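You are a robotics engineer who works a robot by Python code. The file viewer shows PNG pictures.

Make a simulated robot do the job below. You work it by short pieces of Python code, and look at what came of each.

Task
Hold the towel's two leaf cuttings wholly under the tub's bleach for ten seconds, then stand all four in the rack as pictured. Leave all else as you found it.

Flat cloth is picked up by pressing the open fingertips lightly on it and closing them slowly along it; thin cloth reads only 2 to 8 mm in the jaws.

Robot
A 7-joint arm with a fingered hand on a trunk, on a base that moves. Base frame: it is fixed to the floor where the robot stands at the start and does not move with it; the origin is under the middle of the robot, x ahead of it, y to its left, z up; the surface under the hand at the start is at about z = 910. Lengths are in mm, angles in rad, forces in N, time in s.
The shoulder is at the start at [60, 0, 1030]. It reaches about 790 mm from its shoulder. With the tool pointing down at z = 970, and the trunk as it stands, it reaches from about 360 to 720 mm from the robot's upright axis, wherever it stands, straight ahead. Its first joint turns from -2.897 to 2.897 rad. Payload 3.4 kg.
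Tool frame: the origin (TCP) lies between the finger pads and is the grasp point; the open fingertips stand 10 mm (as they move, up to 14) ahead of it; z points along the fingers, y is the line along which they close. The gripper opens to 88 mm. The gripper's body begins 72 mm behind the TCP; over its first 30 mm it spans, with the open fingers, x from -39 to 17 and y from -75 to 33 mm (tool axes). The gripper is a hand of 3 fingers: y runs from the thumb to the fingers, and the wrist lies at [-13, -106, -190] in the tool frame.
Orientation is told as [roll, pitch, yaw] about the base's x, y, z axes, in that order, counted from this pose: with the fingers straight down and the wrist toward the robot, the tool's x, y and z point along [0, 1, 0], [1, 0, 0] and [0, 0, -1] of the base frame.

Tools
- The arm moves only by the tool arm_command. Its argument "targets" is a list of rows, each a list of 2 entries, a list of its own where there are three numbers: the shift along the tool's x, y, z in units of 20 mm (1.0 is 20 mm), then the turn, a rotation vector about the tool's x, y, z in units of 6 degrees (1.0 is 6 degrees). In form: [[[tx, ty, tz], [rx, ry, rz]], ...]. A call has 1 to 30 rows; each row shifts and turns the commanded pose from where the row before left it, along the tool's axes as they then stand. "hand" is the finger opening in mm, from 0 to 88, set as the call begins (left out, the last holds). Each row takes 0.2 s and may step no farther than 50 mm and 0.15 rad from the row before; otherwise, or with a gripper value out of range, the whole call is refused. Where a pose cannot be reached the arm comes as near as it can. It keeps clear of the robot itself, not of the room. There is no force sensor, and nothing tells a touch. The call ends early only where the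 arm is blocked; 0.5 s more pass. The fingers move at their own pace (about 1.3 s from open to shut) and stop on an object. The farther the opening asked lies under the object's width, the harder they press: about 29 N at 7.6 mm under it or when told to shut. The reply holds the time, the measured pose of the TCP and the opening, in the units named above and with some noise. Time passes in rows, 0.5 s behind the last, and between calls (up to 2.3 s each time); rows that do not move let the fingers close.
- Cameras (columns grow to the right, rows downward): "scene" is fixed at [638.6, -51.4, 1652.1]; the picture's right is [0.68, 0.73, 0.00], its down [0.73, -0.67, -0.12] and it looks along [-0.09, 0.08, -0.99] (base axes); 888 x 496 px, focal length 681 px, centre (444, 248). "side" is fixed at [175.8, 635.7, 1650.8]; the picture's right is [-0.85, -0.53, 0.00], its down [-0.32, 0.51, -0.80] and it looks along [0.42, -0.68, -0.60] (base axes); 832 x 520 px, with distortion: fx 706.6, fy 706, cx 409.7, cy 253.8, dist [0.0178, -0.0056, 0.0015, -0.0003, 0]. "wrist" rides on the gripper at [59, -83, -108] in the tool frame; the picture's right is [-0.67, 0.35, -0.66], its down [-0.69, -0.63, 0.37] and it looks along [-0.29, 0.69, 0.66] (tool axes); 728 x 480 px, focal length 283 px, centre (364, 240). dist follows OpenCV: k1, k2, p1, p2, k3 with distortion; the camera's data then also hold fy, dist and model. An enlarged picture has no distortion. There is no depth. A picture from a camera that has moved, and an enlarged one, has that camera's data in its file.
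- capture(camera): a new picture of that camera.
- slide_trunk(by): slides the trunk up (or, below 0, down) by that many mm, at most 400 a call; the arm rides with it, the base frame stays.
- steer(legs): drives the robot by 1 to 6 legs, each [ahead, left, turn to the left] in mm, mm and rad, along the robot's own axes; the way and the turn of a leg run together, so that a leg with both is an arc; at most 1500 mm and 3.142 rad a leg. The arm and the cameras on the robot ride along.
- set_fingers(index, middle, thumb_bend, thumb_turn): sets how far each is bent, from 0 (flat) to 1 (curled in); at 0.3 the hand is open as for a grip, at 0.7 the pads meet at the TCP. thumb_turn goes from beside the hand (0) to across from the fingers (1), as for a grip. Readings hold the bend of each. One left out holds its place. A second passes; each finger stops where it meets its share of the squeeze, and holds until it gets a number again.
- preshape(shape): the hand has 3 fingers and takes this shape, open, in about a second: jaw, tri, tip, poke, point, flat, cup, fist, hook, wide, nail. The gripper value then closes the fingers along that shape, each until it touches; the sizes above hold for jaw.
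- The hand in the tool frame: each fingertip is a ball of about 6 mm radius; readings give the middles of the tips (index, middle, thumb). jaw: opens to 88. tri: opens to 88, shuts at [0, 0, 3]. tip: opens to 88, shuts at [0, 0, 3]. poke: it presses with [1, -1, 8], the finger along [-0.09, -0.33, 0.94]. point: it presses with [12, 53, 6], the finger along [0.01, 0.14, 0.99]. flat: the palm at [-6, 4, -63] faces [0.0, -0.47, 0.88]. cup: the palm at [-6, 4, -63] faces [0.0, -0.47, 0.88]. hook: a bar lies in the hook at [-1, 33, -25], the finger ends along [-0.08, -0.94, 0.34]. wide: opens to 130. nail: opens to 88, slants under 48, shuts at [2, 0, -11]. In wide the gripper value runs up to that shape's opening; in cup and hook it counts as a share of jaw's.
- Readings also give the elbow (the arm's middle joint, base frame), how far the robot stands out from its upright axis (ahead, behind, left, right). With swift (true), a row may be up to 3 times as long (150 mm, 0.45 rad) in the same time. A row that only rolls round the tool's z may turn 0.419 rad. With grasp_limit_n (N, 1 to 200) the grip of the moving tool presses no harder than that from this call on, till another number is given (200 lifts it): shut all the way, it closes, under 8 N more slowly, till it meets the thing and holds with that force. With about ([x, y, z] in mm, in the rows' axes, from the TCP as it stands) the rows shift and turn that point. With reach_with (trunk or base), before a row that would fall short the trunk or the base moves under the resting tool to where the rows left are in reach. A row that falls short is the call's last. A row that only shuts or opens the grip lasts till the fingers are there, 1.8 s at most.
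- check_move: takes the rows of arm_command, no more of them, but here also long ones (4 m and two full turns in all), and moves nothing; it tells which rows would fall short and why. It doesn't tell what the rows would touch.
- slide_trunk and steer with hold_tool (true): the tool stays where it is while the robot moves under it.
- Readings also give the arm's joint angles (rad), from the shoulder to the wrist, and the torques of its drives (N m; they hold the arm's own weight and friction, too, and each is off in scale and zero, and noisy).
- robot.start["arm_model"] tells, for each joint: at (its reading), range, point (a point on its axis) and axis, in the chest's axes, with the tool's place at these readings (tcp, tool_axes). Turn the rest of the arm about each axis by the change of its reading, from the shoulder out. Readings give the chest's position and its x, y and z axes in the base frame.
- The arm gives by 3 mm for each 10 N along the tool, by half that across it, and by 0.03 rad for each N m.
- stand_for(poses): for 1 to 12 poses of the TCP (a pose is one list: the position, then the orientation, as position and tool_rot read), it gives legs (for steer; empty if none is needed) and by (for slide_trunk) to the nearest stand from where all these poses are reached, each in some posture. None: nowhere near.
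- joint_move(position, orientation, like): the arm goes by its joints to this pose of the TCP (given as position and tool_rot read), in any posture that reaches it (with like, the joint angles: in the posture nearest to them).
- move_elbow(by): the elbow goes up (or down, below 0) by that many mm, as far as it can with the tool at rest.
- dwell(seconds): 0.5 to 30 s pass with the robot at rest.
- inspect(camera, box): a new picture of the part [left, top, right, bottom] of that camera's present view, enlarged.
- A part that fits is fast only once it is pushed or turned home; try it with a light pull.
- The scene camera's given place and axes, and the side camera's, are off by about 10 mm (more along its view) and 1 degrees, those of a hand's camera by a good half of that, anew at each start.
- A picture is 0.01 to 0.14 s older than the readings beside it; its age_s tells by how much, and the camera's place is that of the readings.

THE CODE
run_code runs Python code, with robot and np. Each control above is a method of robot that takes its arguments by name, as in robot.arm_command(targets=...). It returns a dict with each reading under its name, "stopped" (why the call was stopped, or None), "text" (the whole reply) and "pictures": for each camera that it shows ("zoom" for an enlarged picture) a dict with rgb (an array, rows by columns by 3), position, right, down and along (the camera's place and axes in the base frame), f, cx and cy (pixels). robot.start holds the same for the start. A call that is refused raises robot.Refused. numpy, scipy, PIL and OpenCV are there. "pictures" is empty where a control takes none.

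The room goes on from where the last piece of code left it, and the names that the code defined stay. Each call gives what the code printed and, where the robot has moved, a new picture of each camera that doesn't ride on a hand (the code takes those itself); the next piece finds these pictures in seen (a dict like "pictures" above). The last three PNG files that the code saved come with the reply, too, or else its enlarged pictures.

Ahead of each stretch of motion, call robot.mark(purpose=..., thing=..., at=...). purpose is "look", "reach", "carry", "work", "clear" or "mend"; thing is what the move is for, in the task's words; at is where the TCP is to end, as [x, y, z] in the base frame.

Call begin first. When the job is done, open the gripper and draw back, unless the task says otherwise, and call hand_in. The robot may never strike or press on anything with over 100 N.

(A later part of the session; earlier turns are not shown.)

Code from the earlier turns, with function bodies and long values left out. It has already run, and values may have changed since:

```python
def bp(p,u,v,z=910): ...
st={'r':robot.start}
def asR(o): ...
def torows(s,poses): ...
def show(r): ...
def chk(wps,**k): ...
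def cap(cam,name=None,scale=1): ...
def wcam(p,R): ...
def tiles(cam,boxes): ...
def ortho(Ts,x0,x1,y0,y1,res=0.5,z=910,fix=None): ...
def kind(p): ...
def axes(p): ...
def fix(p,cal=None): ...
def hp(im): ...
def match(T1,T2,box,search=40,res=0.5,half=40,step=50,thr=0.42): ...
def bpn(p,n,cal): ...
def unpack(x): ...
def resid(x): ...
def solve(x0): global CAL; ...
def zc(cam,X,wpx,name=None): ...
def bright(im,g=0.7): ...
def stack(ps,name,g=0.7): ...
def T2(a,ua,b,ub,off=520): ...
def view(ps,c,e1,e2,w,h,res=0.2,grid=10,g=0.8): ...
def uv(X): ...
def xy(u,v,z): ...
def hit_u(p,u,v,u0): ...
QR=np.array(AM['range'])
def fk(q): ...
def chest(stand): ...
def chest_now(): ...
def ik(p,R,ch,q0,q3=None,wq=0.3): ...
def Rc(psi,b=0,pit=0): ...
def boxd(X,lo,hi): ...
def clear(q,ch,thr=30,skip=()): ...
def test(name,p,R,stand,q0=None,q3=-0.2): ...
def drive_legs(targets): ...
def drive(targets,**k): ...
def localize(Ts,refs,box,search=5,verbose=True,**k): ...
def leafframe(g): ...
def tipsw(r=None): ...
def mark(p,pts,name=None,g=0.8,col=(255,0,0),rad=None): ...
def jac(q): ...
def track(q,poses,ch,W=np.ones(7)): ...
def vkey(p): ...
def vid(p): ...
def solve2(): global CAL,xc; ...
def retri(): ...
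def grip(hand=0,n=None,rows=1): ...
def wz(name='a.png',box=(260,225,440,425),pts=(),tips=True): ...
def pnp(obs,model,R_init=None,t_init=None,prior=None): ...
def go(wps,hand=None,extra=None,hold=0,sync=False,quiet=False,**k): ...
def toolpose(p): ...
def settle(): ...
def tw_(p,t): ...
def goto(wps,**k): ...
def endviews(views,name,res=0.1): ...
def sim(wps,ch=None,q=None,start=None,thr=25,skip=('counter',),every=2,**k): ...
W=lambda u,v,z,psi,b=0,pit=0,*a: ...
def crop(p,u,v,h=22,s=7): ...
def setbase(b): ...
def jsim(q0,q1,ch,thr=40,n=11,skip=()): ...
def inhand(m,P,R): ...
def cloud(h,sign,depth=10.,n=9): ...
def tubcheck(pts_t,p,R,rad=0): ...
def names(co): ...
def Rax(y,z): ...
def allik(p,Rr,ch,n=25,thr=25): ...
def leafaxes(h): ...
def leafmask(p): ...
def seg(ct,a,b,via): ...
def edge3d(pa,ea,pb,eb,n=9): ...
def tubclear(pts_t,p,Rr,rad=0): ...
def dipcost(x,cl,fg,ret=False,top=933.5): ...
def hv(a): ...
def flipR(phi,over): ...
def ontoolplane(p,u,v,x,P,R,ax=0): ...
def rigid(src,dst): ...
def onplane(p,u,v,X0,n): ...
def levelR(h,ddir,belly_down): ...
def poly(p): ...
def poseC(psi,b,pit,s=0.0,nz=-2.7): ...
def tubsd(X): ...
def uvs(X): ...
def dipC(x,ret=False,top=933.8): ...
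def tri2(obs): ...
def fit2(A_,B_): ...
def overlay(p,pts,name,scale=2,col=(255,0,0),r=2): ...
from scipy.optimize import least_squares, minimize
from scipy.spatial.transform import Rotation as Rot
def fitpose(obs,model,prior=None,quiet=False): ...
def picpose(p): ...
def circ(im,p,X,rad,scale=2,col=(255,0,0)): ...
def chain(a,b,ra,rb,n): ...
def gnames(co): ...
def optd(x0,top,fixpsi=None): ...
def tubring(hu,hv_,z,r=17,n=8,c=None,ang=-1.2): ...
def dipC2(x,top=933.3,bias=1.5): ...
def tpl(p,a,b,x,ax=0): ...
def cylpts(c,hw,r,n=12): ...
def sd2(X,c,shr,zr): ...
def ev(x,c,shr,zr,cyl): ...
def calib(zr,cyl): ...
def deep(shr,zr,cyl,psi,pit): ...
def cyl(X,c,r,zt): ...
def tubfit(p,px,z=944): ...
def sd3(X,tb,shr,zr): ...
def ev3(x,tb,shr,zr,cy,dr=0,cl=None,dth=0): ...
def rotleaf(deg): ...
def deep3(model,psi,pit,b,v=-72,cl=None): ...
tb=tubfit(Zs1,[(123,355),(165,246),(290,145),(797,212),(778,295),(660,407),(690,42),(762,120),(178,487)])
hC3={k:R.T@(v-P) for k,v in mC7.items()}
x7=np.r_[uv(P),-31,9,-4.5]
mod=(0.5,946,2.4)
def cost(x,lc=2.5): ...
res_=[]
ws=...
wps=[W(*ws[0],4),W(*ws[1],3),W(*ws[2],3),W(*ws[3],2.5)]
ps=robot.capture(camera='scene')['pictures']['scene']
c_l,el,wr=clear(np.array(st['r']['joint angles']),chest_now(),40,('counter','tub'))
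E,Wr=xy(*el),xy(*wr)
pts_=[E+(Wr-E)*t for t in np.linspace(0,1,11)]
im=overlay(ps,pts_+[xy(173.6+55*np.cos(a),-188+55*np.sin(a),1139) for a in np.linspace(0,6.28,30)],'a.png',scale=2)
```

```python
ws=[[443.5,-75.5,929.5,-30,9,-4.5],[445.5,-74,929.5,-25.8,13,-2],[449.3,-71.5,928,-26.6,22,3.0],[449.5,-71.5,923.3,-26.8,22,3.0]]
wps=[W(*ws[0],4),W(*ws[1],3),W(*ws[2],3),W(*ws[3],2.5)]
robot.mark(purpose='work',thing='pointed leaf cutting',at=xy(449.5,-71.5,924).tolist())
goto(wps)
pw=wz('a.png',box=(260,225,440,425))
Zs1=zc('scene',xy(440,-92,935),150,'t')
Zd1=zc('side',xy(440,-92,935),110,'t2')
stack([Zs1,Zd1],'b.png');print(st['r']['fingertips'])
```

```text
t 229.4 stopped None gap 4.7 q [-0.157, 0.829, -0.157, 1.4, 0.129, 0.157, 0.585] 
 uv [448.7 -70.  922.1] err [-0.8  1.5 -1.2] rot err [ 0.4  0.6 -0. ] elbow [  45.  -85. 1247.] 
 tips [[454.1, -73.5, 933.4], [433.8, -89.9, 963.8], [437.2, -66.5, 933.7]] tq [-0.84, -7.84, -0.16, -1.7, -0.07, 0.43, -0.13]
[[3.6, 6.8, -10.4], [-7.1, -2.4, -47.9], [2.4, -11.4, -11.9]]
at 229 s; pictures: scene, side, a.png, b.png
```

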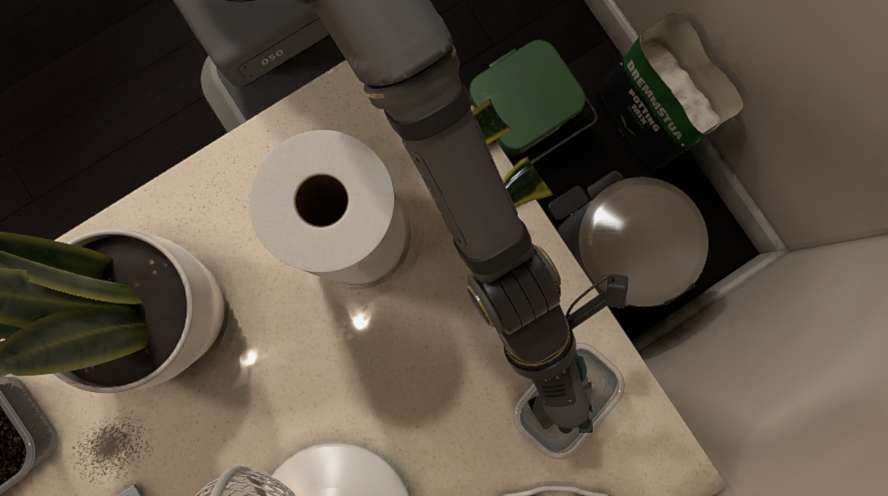

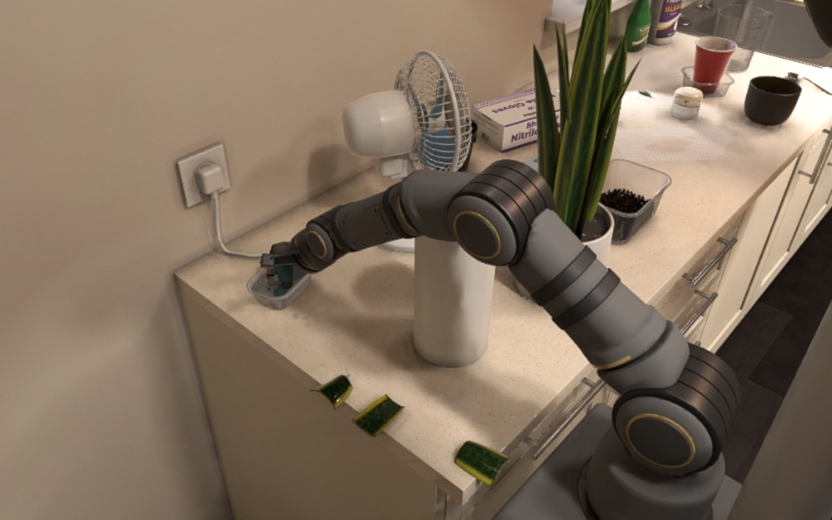

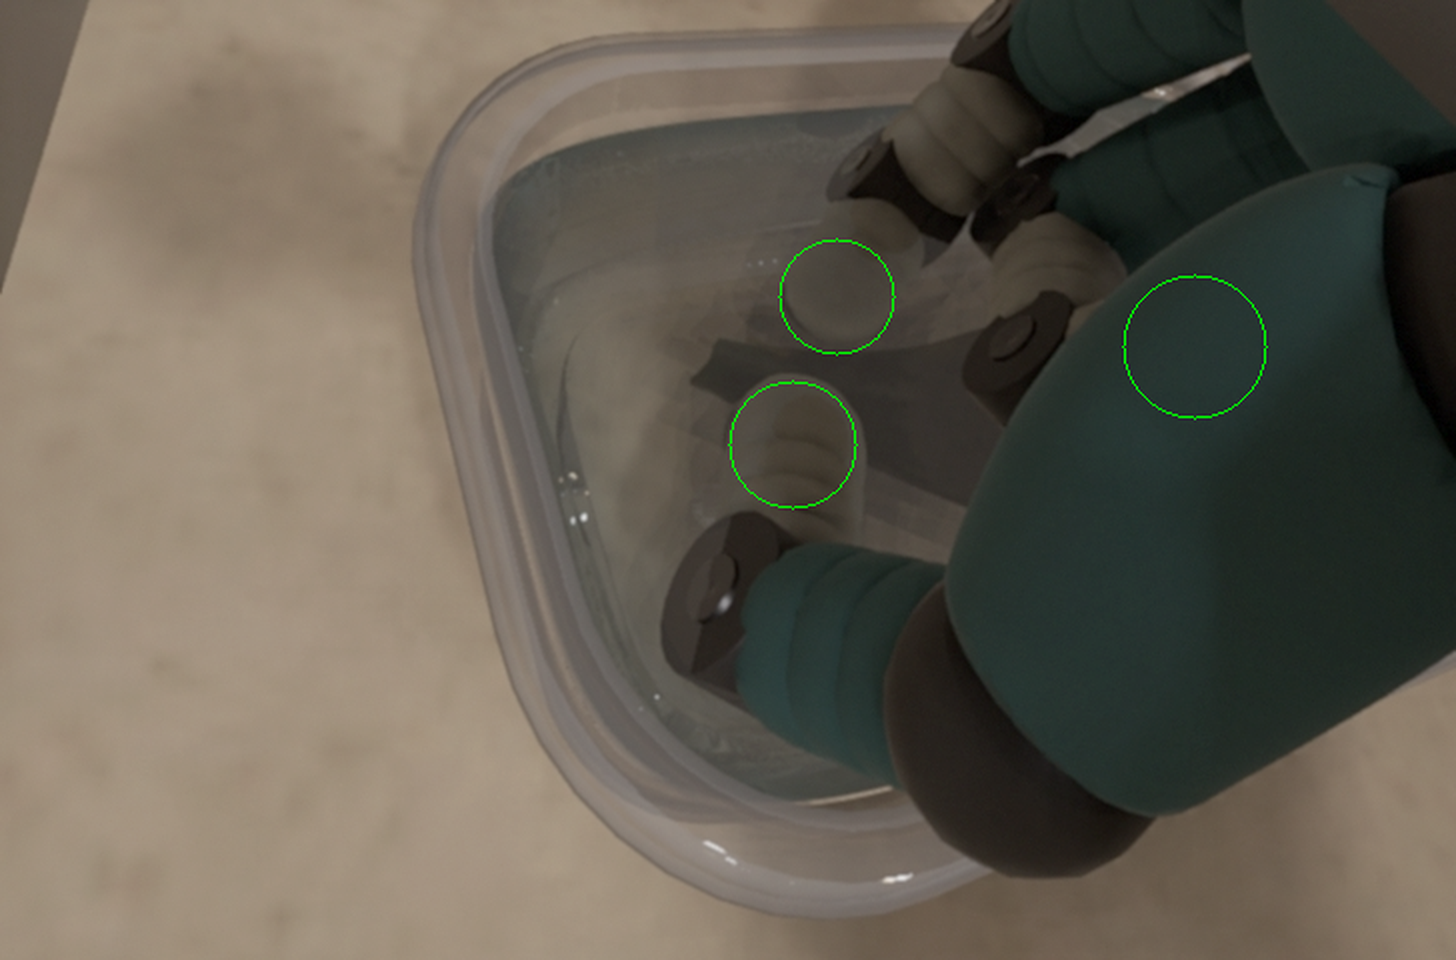

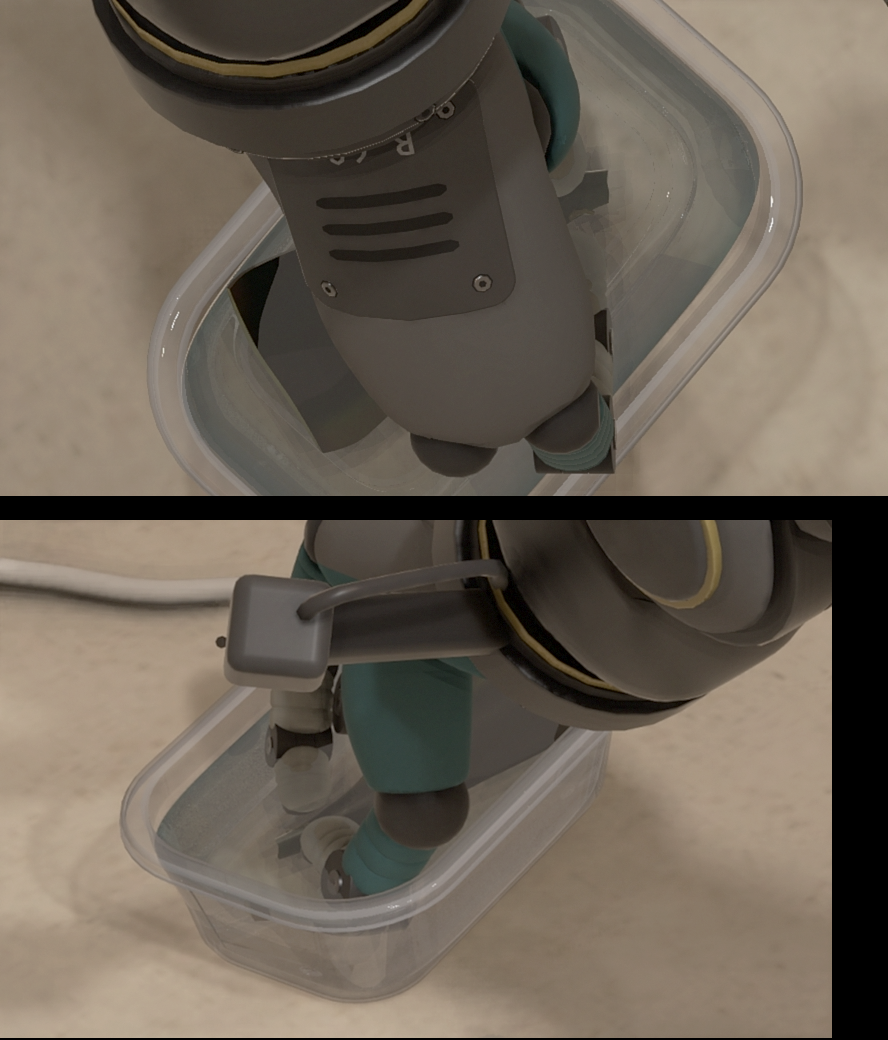

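```python
P,R=toolpose(pw)
m0={k:P+R@v for k,v in hC3.items()}
obs=[(Zs1,'bl',229,288),(Zs1,'br',324,452),(Zs1,'tl',608,170),(Zs1,'tr',608,203),(Zd1,'tl',278,337),(Zd1,'tr',280,320),(pw,'tl',689/2,380/2),(pw,'tr',718/2,339/2)]
m1=dict(m0)
# the waterline on the base edge gives the height there
mC8=fitpose(obs,m0,prior=np.array([.01,.01,.01,.03,.03,.03]))
for k in ['bl','br','tl','tr','F9','N9','N2','N4','F4','k4','k0']: print(k,uv(mC8[k]),uv(m0[k]),(R.T@(mC8[k]-P)).round(1))
tb=tubfit(Zs1,[(148,385),(176,283),(263,183),(802,200),(783,282),(660,428),(683,3),(765,95),(195,490)])
Zs3=zc('scene',xy(430,-125,935),60,'t4');Zd2=zc('side',xy(430,-115,936),70,'t3')
stack([Zs3,Zd2],'b.png')
im=overlay(Zs1,tubring(38.7,58.8,944,r=25,c=tb[:2],ang=tb[2])+[v for k,v in mC8.items() if k[0] in 'NF'],'a.png',scale=2)
```

```text
res [0.0, -0.0, -0.2, 0.1, -0.2, -0.2, 0.3, -0.5, 0.2, 0.9, -1.0, 0.4, 0.9, -0.2, 0.7, -0.6] shift [ 1.3 -1.7  2.1] rot deg [-7.8  9.  -0.5]
bl [ 423.6 -128.1  943.3] [ 421.8 -127.6  930. ] [-50.6   5.8 -43.1]
br [ 456.5 -130.   940.4] [ 454.9 -129.   931.1] [-39.4  35.6 -34.2]
tl [445.5 -59.3 929.5] [444.1 -57.5 930.4] [10.3 -7.6 -4.1]
tr [450.2 -62.1 930.4] [448.7 -60.4 931.4] [10.3 -2.1 -4.8]
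F9 [449.3 -73.4 931.6] [447.8 -71.8 930.7] [ 1.   2.4 -9.7]
N9 [438.6 -72.7 931.6] [437.2 -71.1 929.4] [ -2.9  -7.4 -11.7]
N2 [ 423.4 -120.2  941.2] [ 421.8 -119.5  929.2] [-45.    1.9 -38.6]
N4 [ 426.8 -107.3  938.6] [ 425.2 -106.3  929.2] [-33.9  -1.3 -31.5]
F4 [ 457.5 -107.5  933.4] [ 456.3 -105.7  928.1] [-23.   25.7 -20.5]
k4 [ 446.  -107.8  932.4] [ 445.  -105.9  925.5] [-28.5  15.6 -22. ]
k0 [ 443.7 -130.1  936.1] [ 442.7 -128.5  925.3] [-46.4  24.2 -32.9]
[446.6 -91.3  13.8] [-0.1  0.   0.4 -1.1  0.2  1.   1.8 -0.2  1. ]
at 229 s; pictures: b.png, a.png
```

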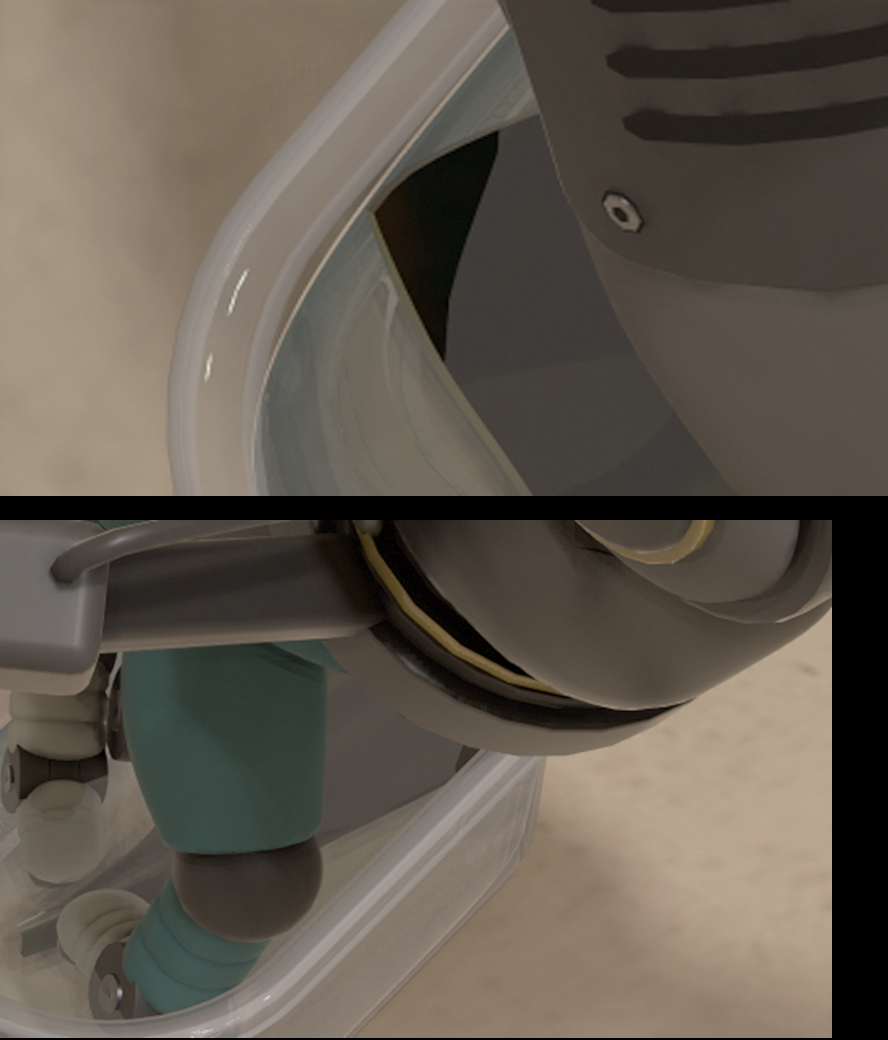

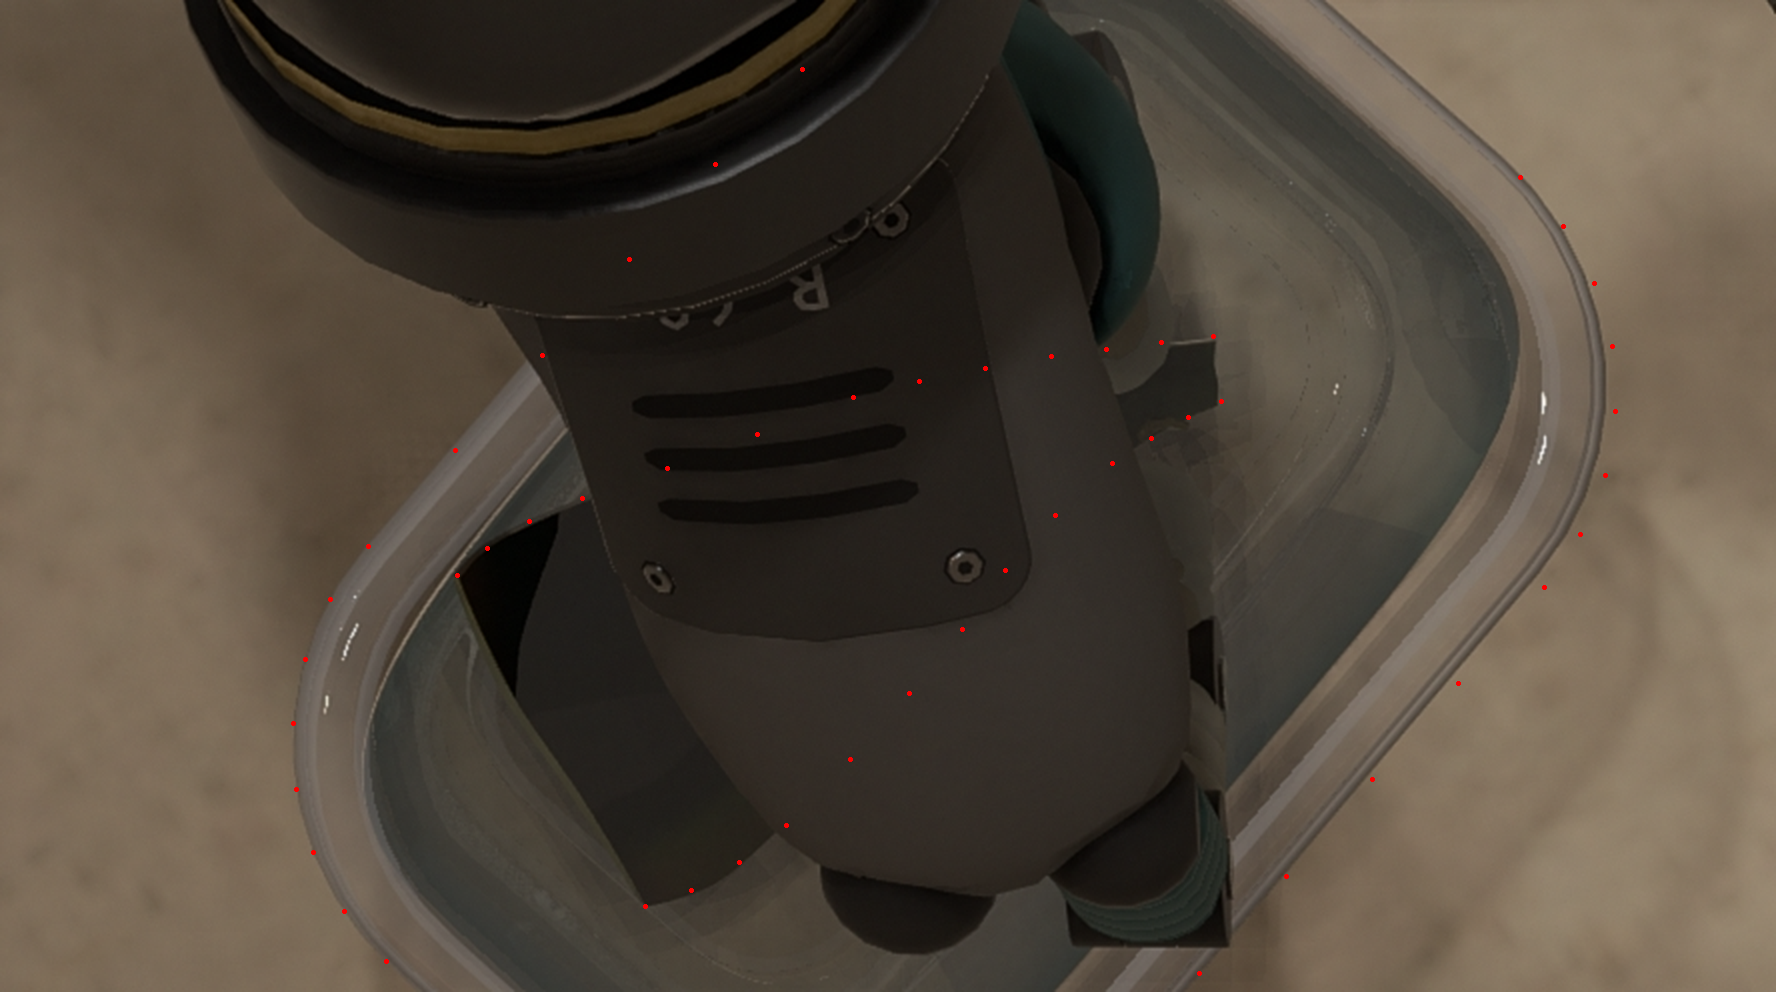

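```python
fs1=fix(Zs1)
tgt={'bl':bp(fs1,229,288,938.2),'br':bp(fs1,324,452,935.0),'tl':bp(fs1,608,170,930.3),'tr':bp(fs1,608,203,931.0)}
def kabsch(model,tgt):
    a=np.array([model[k] for k in tgt]);b=np.array(list(tgt.values()))
    r_,_=Rot.align_vectors(b-b.mean(0),a-a.mean(0));out={k:r_.apply(v-a.mean(0))+b.mean(0) for k,v in model.items()}
    print('kabsch res',np.round([np.linalg.norm(out[k]-tgt[k]) for k in tgt],1));return out
mC8=kabsch(m0,tgt)
dP=np.array([1.0,-1.2,0.8]);Pt=xy(*(uv(P)+dP))
hC4={k:R.T@(v-Pt) for k,v in mC8.items()};clC=np.array(list(hC4.values()))
x8=np.r_[uv(Pt),-26.8,22,3];tb=np.array([446.2,-91.5,14.2])
print({k:(uv(mC8[k]).round(1).tolist(),hC4[k].round(1).tolist()) for k in ('bl','N2','br','tr','F9','N9')})
for m_ in ((0.5,946,2.4),(0.5,946,1.5),(0.5,945,2)): print(m_,np.round(ev3(x8,tb,m_[0],m_[1],0,m_[2],dth=2),1))
print(x8)
```

```text
kabsch res [0.9 0.7 0.5 1.1]
{'bl': ([424.5, -128.8, 938.3], [-52.5, 5.3, -37.5]), 'N2': ([424.3, -120.8, 936.8], [-46.4, 1.3, -33.7]), 'br': ([457.4, -130.1, 935.1], [-40.8, 34.8, -28.2]), 'tr': ([450.5, -61.7, 930.9], [11.2, -3.5, -4.2]), 'F9': ([449.6, -73.1, 931.2], [1.5, 1.1, -8.2]), 'N9': ([438.9, -72.5, 931.3], [-2.5, -8.6, -10.3])}
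(0.5, 946, 2.4) [  1.4   2.1   0.5 938.3 927.4]
(0.5, 946, 1.5) [  1.4   3.    1.4 938.3 927.4]
(0.5, 945, 2) [  1.4   2.6   1.2 938.3 927.4]
[449.7 -71.2 922.9 -26.8  22.    3. ]
at 229 s; pictures: none, as the robot has not moved
```

```python
mod=(0.5,946,3.5)
def cost(x,lc=3.6,fc=0.6,bmax=40):
    a,t,i,top,lo=ev3(x,tb,mod[0],mod[1],0,mod[2],dth=2)
    return top+5*max(0,fc-t)+5*max(0,fc-i)+5*max(0,lc-a)+5*max(0,916.5-lo)+max(0,x[4]-bmax)
for bmax in (25,27,29,33):
    x=np.array([450,-70,924,-25,min(bmax,27),6.])
    for it in range(5):
        s=minimize(lambda y:cost(y,bmax=bmax),x,method='Nelder-Mead',options=dict(maxiter=1000,xatol=0.05,fatol=0.01,initial_simplex=x+np.vstack([np.zeros(6),np.diag([2,3,-1.5,3,-3,3])])));x=s.x
    print(bmax,x.round(1),np.round(ev3(x,tb,mod[0],mod[1],0,mod[2],dth=2),1),'wrist',uv(xy(*x[:3])+Rc(*x[3:])@np.array([-13,-106,-190])))
    print('   ',{k:uv(xy(*x[:3])+Rc(*x[3:])@hC4[k]).round(1).tolist() for k in ('bl','br','tr','F9','N9')})
print(clear(np.array(st['r']['joint angles']),chest_now(),40,('counter','tub')))
```

```text
25 [451.4 -69.8 925.7 -23.4  25.    7.3] [  3.6   0.6   0.6 937.9 929.9] wrist [ 298.7  -97.2 1078.8]
    {'bl': [426.7, -128.3, 937.9], 'br': [459.7, -128.6, 937.9], 'tr': [451.1, -60.4, 933.8], 'F9': [450.6, -71.8, 933.9], 'N9': [440.0, -71.5, 933.0]}
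27 [451.5 -69.7 926.5 -23.2  27.    6.4] [  3.6   0.6   0.6 936.4 930.4] wrist [ 299.  -104.5 1078.3]
    {'bl': [427.3, -128.9, 936.4], 'br': [460.3, -128.9, 936.4], 'tr': [451.1, -60.6, 934.9], 'F9': [450.7, -72.0, 934.6], 'N9': [440.0, -71.8, 933.6]}
29 [451.9 -68.3 926.7 -23.   28.8   7.1] [  3.6   0.6   0.6 935.4 929.6] wrist [ 296.  -106.4 1074.2]
    {'bl': [427.4, -127.7, 934.6], 'br': [460.4, -127.7, 935.4], 'tr': [451.3, -59.4, 935.4], 'F9': [450.9, -70.8, 934.7], 'N9': [440.3, -70.5, 933.6]}
33 [452.  -67.5 926.8 -23.1  29.    7.5] [  3.6   0.6   0.6 935.5 929.6] wrist [ 295.  -105.1 1073.2]
    {'bl': [427.2, -126.8, 934.5], 'br': [460.2, -126.9, 935.5], 'tr': [451.4, -58.6, 935.5], 'F9': [451.0, -70.0, 934.8], 'N9': [440.3, -69.6, 933.6]}
({'roll': (6, 'fore')}, array([  43.,  -84., 1248.]), array([ 311.,  -90., 1088.]))
at 229 s; pictures: none, as the robot has not moved
```

```python
robot.mark(purpose='mend',thing='pointed leaf cutting',at=xy(450.5,-70.5,931.5).tolist())
wps=[W(449.7,-71.5,927,-26.5,22,3.2,3),W(450.5,-70.5,931.5,-24.5,22,4,3)]
sim(wps,every=20,thr=40,skip=('counter','tub'))
goto(wps)
r=robot.move_elbow(by=-10);st['r']=r;show(r);print(uv(np.array(r['position'])),uv(np.array(r['elbow'])),r['finger_gap'],r['fingertips'])
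pw=wz('a.png',box=(260,225,440,425))
Zs1=zc('scene',xy(440,-92,935),150,'t')
Zd1=zc('side',xy(440,-92,935),110,'t2')
stack([Zs1,Zd1],'b.png')
```

```text
0 [-0.15, 0.82, -0.15, 1.4, 0.13, 0.15, 0.58] e0 [  42.  -85. 1250.] [ 311.  -91. 1090.] {'roll': (6, 'fore')}
4 [-0.12, 0.8, -0.11, 1.42, 0.11, 0.13, 0.54] e0 [  40.  -91. 1254.] [ 309.  -94. 1095.] {'roll': (2, 'fore')}
rows 5 maxerr 0.0 max dq [0. 0. 0. 0. 0. 0. 0.] worst {'roll': (2, 'fore', 4)} end [-0.12, 0.8, -0.11, 1.42, 0.11, 0.13, 0.54]
t 230.8 stopped None gap 4.9 q [-0.131, 0.815, -0.124, 1.415, 0.115, 0.126, 0.55] 
 uv [452.  -68.9 925.8] err [ 1.5  1.6 -5.7] rot err [ 0.   0.2 -0.3] elbow [  42.  -91. 1251.] 
 tips [[457.2, -72.1, 937.2], [436.6, -88.7, 967.3], [440.1, -65.5, 937.0]] tq [-0.09, -13.08, -0.52, -4.46, -0.03, -0.48, -0.01]
t 232.2 pos [819.3, 12.2, 925.1] rot [0.385, -0.062, -0.637] gap 4.9 stopped None 
 q [-0.307, 0.852, -0.384, 1.414, 0.93, 0.188, -0.117] elbow [420.3, 94.5, 1244.4] base [143.3, 92.0, -0.185] trunk [-571.0, 19.0]
[450.1 -71.7 925.1] [  42.8  -62.1 1244.4] 4.9 [[3.6, 6.8, -10.4], [-7.1, -2.4, -47.9], [2.4, -11.4, -11.9]]
at 232 s; pictures: scene, side, a.png, b.png
```

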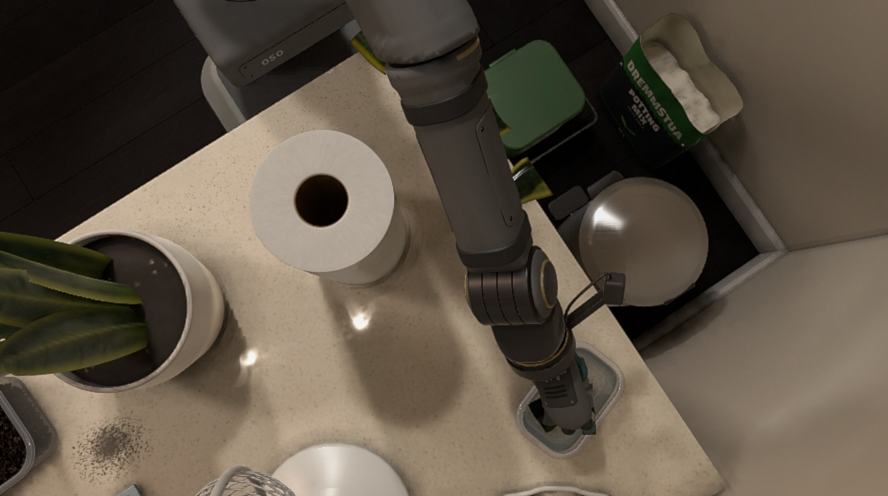

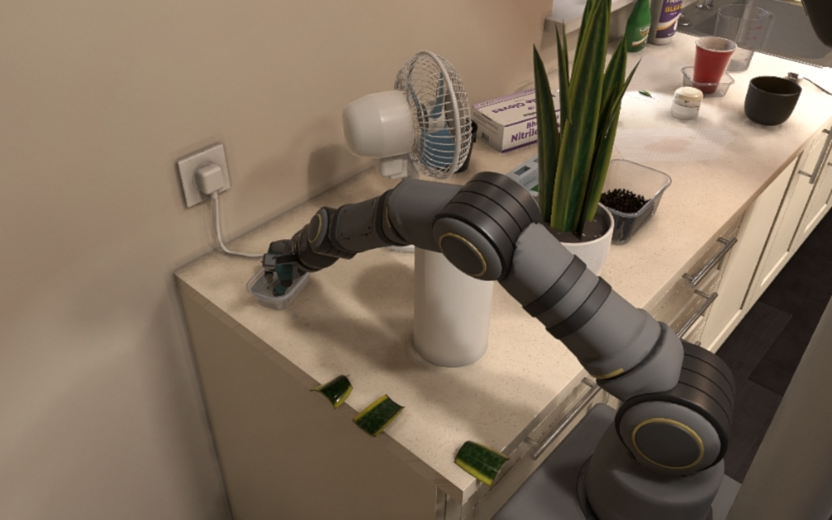

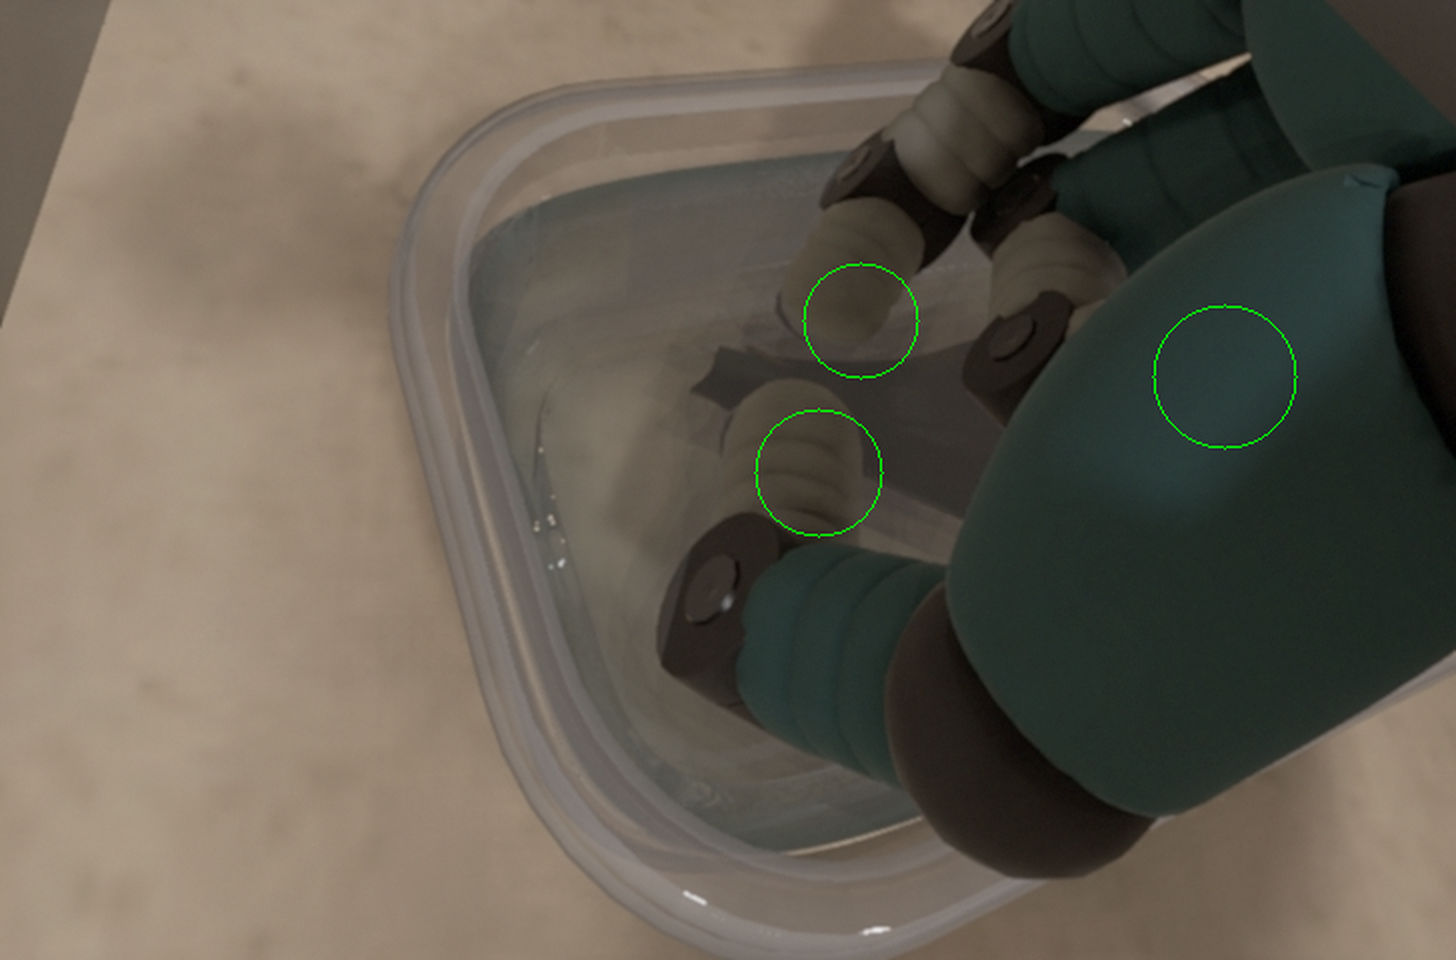

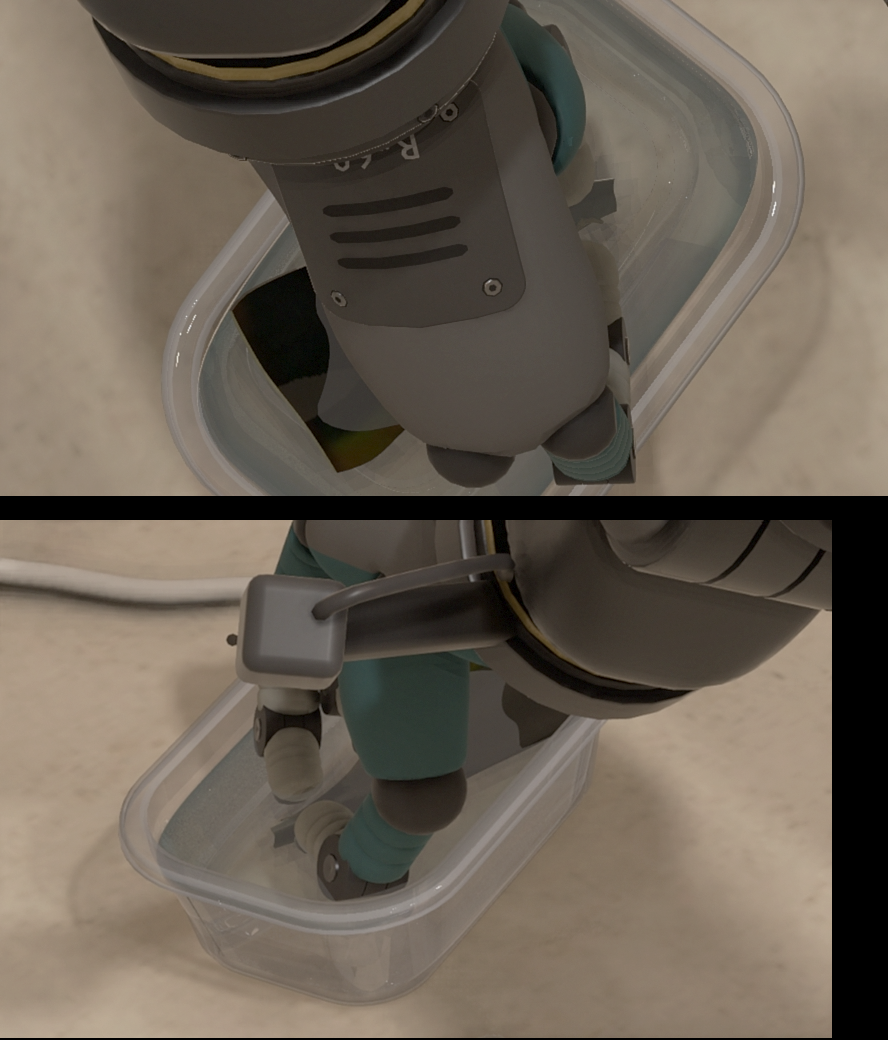

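```python
P,R=toolpose(pw)
m0={k:P+R@v for k,v in hC4.items()}
fs1=fix(Zs1)
tgt={'bl':bp(fs1,232,309,941.3),'br':bp(fs1,338,471,940.0),'tl':bp(fs1,613,179,933.0),'tr':bp(fs1,616,210,933.8)}
mC9=kabsch(m0,tgt)
print('tri',uv(tri2([(Zs1,613,179),(Zd1,274,327)])),uv(tri2([(Zs1,616,210),(Zd1,273,309)])))
for k in ['bl','br','tl','tr','F9','N9','N2','N4','F4','k4','k0']: print(k,uv(mC9[k]),uv(m0[k]))
tb=tubfit(Zs1,[(163,385),(187,294),(266,190),(804,190),(785,272),(663,428),(678,3),(765,85),(200,490)])
im=overlay(Zs1,tubring(38.7,58.8,944,r=25,c=tb[:2],ang=tb[2])+[v for k,v in mC9.items() if k[0] in 'NF'],'a.png',scale=2)
print(uv(P),np.degrees(Rot.from_matrix(Rc(-24.5,22,4).T@R).as_rotvec()))
```

```text
kabsch res [0.3 0.7 0.5 0.5]
tri [447.1 -59.7 932.2] [451.5 -62.6 932.8]
bl [ 427.4 -129.9  941.3] [ 428.5 -127.3  941. ]
br [ 460.4 -130.1  940.1] [ 461.4 -127.6  938.6]
tl [446.8 -59.5 932.9] [447.8 -56.8 932.7]
tr [451.6 -62.1 933.8] [452.7 -59.5 933.4]
F9 [451.1 -73.5 934.4] [452.2 -70.9 933.8]
N9 [440.4 -73.2 933.8] [441.4 -70.6 933.7]
N2 [ 427.  -121.9  939.7] [ 428.  -119.3  939.5]
N4 [ 429.8 -108.7  938. ] [ 430.9 -106.1  937.9]
F4 [ 460.8 -107.2  934.6] [ 461.7 -104.7  933.3]
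k4 [ 449.3 -108.   932.9] [ 450.2 -105.4  932.1]
k0 [ 447.9 -130.5  935.2] [ 448.8 -128.   934.1]
[447.2 -90.3  17. ] [-0.8  0.1  0.8 -0.9  0.4  0.6  0.8 -0.4  0.4]
[452.4 -69.2 925.6] [ 0.  -0.1  0.3]
at 232 s; pictures: a.png
```

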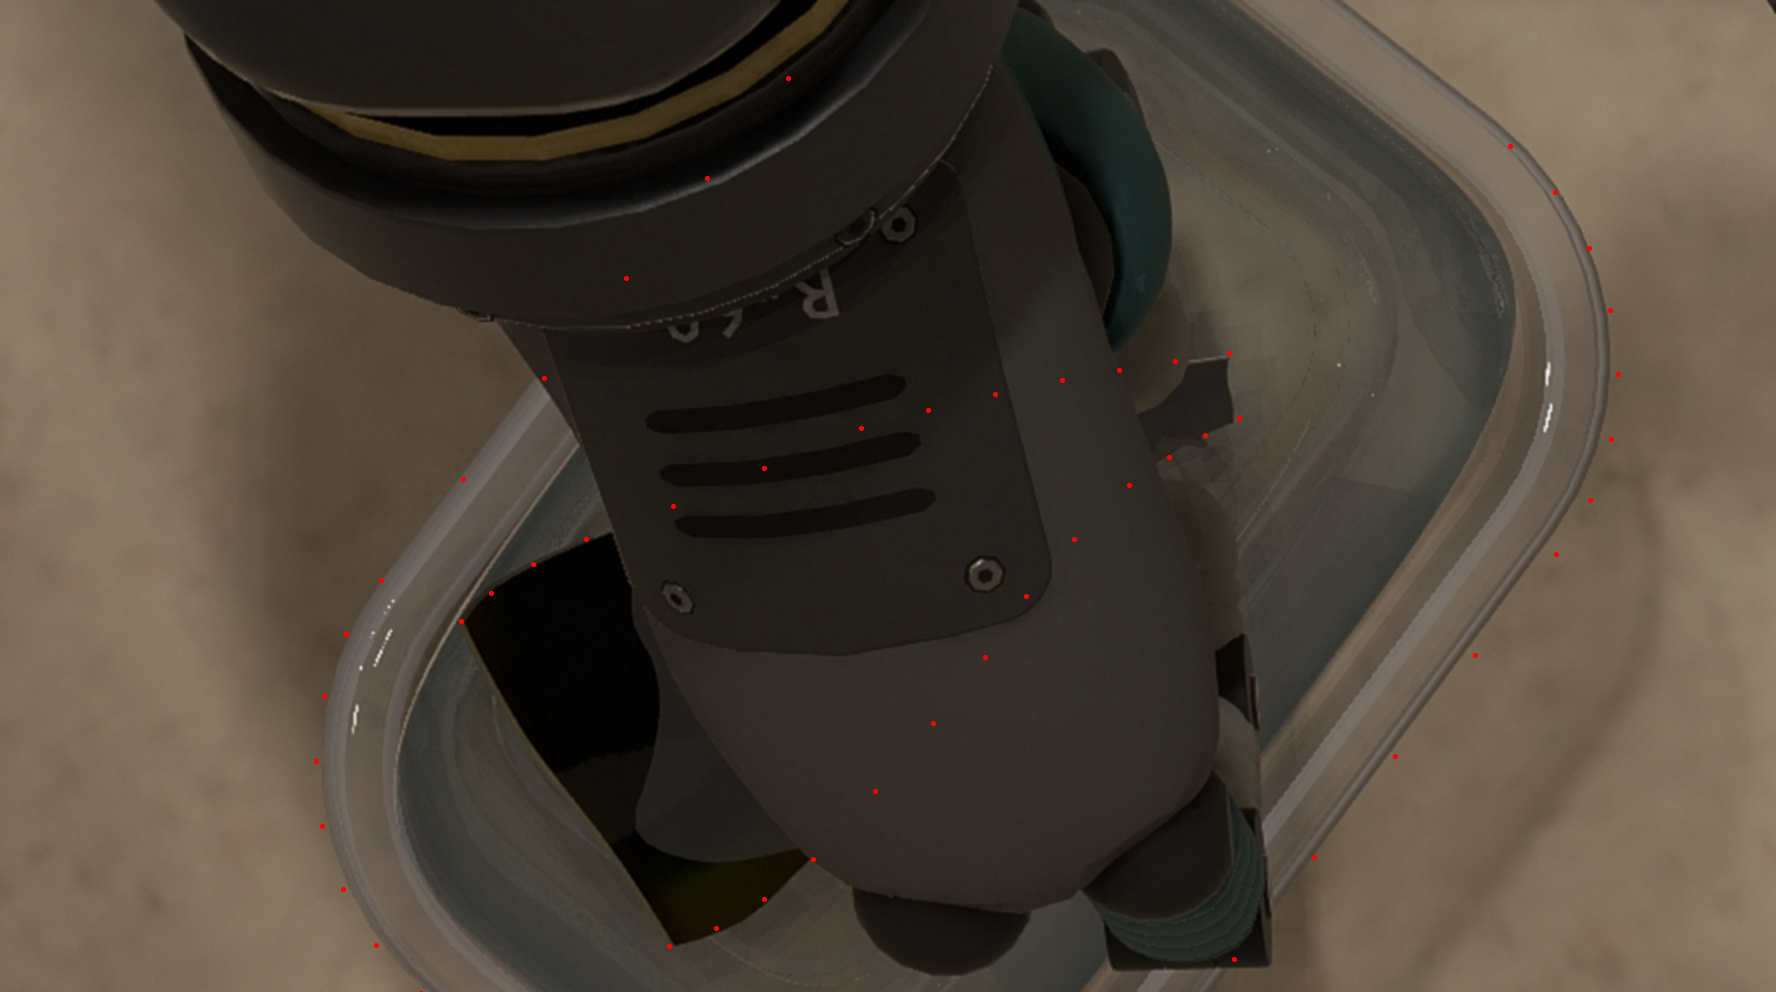

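```python
Pt=xy(451.3,-71.7,925.6)
hC5={k:R.T@(v-Pt) for k,v in mC9.items()};clC=np.array(list(hC5.values()))
x9=np.r_[uv(Pt),-24.4,22,4];tb=np.array([447.0,-90.5,17.2])
print(np.round(ev3(x9,tb,mod[0],mod[1],0,mod[2],dth=2),1))
def cost(x,lc=2.3,fc=0.0):
    a,t,i,top,lo=ev3(x,tb,mod[0],mod[1],0,mod[2],dth=2)
    zb=uv(xy(*x[:3])+Rc(*x[3:])@hC5['bl'])[2]
    return top+5*max(0,fc-t)+5*max(0,fc-i)+5*max(0,lc-a)+2*max(0,zb+1.5-top)
for lc in (1.5,2.3,3):
    x=np.array([452,-70,924,-23,31,6.])
    for it in range(5):
        s=minimize(lambda y:cost(y,lc),x,method='Nelder-Mead',options=dict(maxiter=1000,xatol=0.05,fatol=0.01,initial_simplex=x+np.vstack([np.zeros(6),np.diag([2,3,-1.5,3,-3,3])])));x=s.x
    print(lc,x.round(1),np.round(ev3(x,tb,mod[0],mod[1],0,mod[2],dth=2),1),'wrist',uv(xy(*x[:3])+Rc(*x[3:])@np.array([-13,-106,-190])))
    print('   ',{k:uv(xy(*x[:3])+Rc(*x[3:])@hC5[k]).round(1).tolist() for k in ('bl','br','tr','F9','N9')})
    if lc==2.3: xbest=x
sim([W(*xbest,3)],every=1,thr=40,skip=('counter','tub'))
```

```text
[  2.5   2.8   0.1 941.3 930.3]
1.5 [453.  -69.8 924.4 -22.4  29.6   6.7] [  1.5   0.    0.  933.6 927.5] wrist [ 297.7 -112.2 1071.4]
    {'bl': [429.2, -129.7, 931.7], 'br': [462.2, -129.3, 933.6], 'tr': [452.3, -61.1, 933.6], 'F9': [452.0, -72.5, 932.9], 'N9': [441.4, -72.3, 931.3]}
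2.3 [452.6 -69.6 925.  -21.4  29.5   6.5] [  2.3   0.    0.  934.2 928.1] wrist [ 298.5 -114.9 1072.3]
    {'bl': [430.0, -129.9, 932.4], 'br': [463.0, -128.9, 934.2], 'tr': [451.8, -61.0, 934.2], 'F9': [451.7, -72.3, 933.5], 'N9': [441.1, -72.4, 932.0]}
3 [451.  -66.9 925.4 -20.5  29.3   5.7] [  3.    0.    0.  934.6 928.5] wrist [ 299.9 -115.7 1074.7]
    {'bl': [429.9, -127.7, 933.1], 'br': [462.9, -125.9, 934.4], 'tr': [450.0, -58.2, 934.6], 'F9': [450.3, -69.6, 933.9], 'N9': [439.6, -69.9, 932.5]}
0 [-0.21, 0.82, -0.25, 1.44, 0.96, 0.13, -0.22] e0 [  42.  -78. 1250.] [ 307.  -99. 1086.] {'roll': (2, 'fore')}
1 [0.08, 0.81, 0.12, 1.47, 0.98, -0.0, -0.44] e0 [  43. -126. 1252.] [ 301. -110. 1077.] {'roll': (-22, 'fore')}
2 [0.22, 0.84, 0.3, 1.48, 0.93, -0.06, -0.49] e0 [  43. -150. 1248.] [ 299. -114. 1072.] {'roll': (-33, 'fore')}
rows 3 maxerr 0.0 max dq [0.3 0.  0.4 0.  0.  0.1 0.2] worst {'roll': (-33, 'fore', 2)} end [0.22, 0.84, 0.3, 1.48, 0.93, -0.06, -0.49]
at 232 s; pictures: none, as the robot has not moved
```

```python
q0=np.array(st['r']['joint angles']);ch=chest_now()
P,R=settle()
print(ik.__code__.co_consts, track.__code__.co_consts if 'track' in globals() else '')
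q=q0.copy()
cands={}
for q3 in np.arange(-0.45,-1.35,-0.05):
    out=ik(P,R,ch,q,q3=q3,wq=3.0);q=np.array(out[0] if isinstance(out,tuple) else out)
    c_l,el,wr=clear(q,ch,40,('counter','tub'))
    if round(-q3*20)%4==0:
        print('>>',q.round(2).tolist(),el);cands[round(q3,2)]=q.copy()
        sim([W(*xbest,3)],q=q.copy(),every=20,thr=40,skip=('counter','tub'))
print(QR)
```

```text
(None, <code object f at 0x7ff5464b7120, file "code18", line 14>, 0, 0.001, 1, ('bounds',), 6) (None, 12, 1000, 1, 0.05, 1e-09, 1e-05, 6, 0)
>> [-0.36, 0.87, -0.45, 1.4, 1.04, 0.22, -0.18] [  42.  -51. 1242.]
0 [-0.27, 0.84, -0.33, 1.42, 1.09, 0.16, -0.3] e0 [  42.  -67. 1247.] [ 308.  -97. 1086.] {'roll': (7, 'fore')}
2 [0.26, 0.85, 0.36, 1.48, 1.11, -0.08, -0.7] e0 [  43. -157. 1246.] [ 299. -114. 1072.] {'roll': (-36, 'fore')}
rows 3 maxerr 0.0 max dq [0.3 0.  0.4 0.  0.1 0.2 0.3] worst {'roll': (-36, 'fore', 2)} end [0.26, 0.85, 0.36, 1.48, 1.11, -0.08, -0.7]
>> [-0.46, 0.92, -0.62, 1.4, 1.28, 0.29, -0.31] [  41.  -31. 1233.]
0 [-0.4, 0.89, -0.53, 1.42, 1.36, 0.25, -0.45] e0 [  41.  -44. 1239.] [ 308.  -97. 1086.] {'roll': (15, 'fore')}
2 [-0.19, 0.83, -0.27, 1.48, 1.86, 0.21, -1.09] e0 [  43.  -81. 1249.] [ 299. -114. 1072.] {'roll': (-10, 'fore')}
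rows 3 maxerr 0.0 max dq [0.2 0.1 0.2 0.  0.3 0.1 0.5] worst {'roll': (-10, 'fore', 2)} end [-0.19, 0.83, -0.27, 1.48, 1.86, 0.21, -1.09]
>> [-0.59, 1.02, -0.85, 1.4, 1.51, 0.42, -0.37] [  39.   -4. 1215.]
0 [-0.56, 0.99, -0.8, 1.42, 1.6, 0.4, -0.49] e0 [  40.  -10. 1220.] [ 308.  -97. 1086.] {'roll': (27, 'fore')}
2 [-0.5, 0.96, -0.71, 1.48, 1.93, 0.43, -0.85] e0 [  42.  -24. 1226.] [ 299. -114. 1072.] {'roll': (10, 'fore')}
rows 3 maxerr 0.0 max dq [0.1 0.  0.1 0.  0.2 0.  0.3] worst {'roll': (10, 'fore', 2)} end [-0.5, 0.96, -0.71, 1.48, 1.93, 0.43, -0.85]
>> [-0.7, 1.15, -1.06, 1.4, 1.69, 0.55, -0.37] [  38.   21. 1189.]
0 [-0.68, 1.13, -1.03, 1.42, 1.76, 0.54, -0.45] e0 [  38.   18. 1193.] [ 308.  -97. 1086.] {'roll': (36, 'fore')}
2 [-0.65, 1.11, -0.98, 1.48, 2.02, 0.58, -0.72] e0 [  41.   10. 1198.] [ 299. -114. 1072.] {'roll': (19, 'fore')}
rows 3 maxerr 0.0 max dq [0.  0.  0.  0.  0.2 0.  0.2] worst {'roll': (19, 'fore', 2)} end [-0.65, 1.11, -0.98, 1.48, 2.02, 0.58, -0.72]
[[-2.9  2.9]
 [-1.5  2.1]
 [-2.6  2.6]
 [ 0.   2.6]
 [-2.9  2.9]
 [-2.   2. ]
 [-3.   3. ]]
at 232 s; pictures: none, as the robot has not moved
```

```python
robot.mark(purpose='work',thing='pointed leaf cutting',at=xy(452.7,-69.7,924.7).tolist())
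r=robot.move_elbow(by=-38);st['r']=r;print(r['stopped'],r['joint angles'],uv(np.array(r['position'])),uv(np.array(r['elbow'])),r['finger_gap'],r['joint torques'])
pw=wz('a.png',box=(260,225,440,425))
Zs1=zc('scene',xy(440,-92,935),150,'t')
Zd1=zc('side',xy(440,-92,935),110,'t2')
stack([Zs1,Zd1],'b.png')
print(uv(toolpose(pw)[0]))
sim([W(*xbest,3)],every=1,thr=40,skip=('counter','tub'))
```

```text
None [-0.618, 1.037, -0.89, 1.415, 1.559, 0.442, -0.394] [450.3 -70.6 925.7] [  37.5    0.2 1209.6] 5.0 [-0.21, -11.52, -4.38, -3.1, 0.22, -0.22, -0.06]
[451.9 -69.2 925.2]
0 [-0.6, 1.01, -0.85, 1.44, 1.64, 0.43, -0.5] e0 [  38.   -4. 1216.] [ 307.  -98. 1086.] {'roll': (28, 'fore')}
1 [-0.55, 0.99, -0.79, 1.47, 1.86, 0.44, -0.73] e0 [  41.  -14. 1221.] [ 301. -110. 1077.] {'roll': (17, 'fore')}
2 [-0.54, 0.99, -0.78, 1.48, 1.95, 0.46, -0.82] e0 [  42.  -16. 1220.] [ 299. -115. 1072.] {'roll': (13, 'fore')}
rows 3 maxerr 0.0 max dq [0.  0.  0.1 0.  0.2 0.  0.2] worst {'roll': (13, 'fore', 2)} end [-0.54, 0.99, -0.78, 1.48, 1.95, 0.46, -0.82]
at 234 s; pictures: scene, side, a.png, b.png
```

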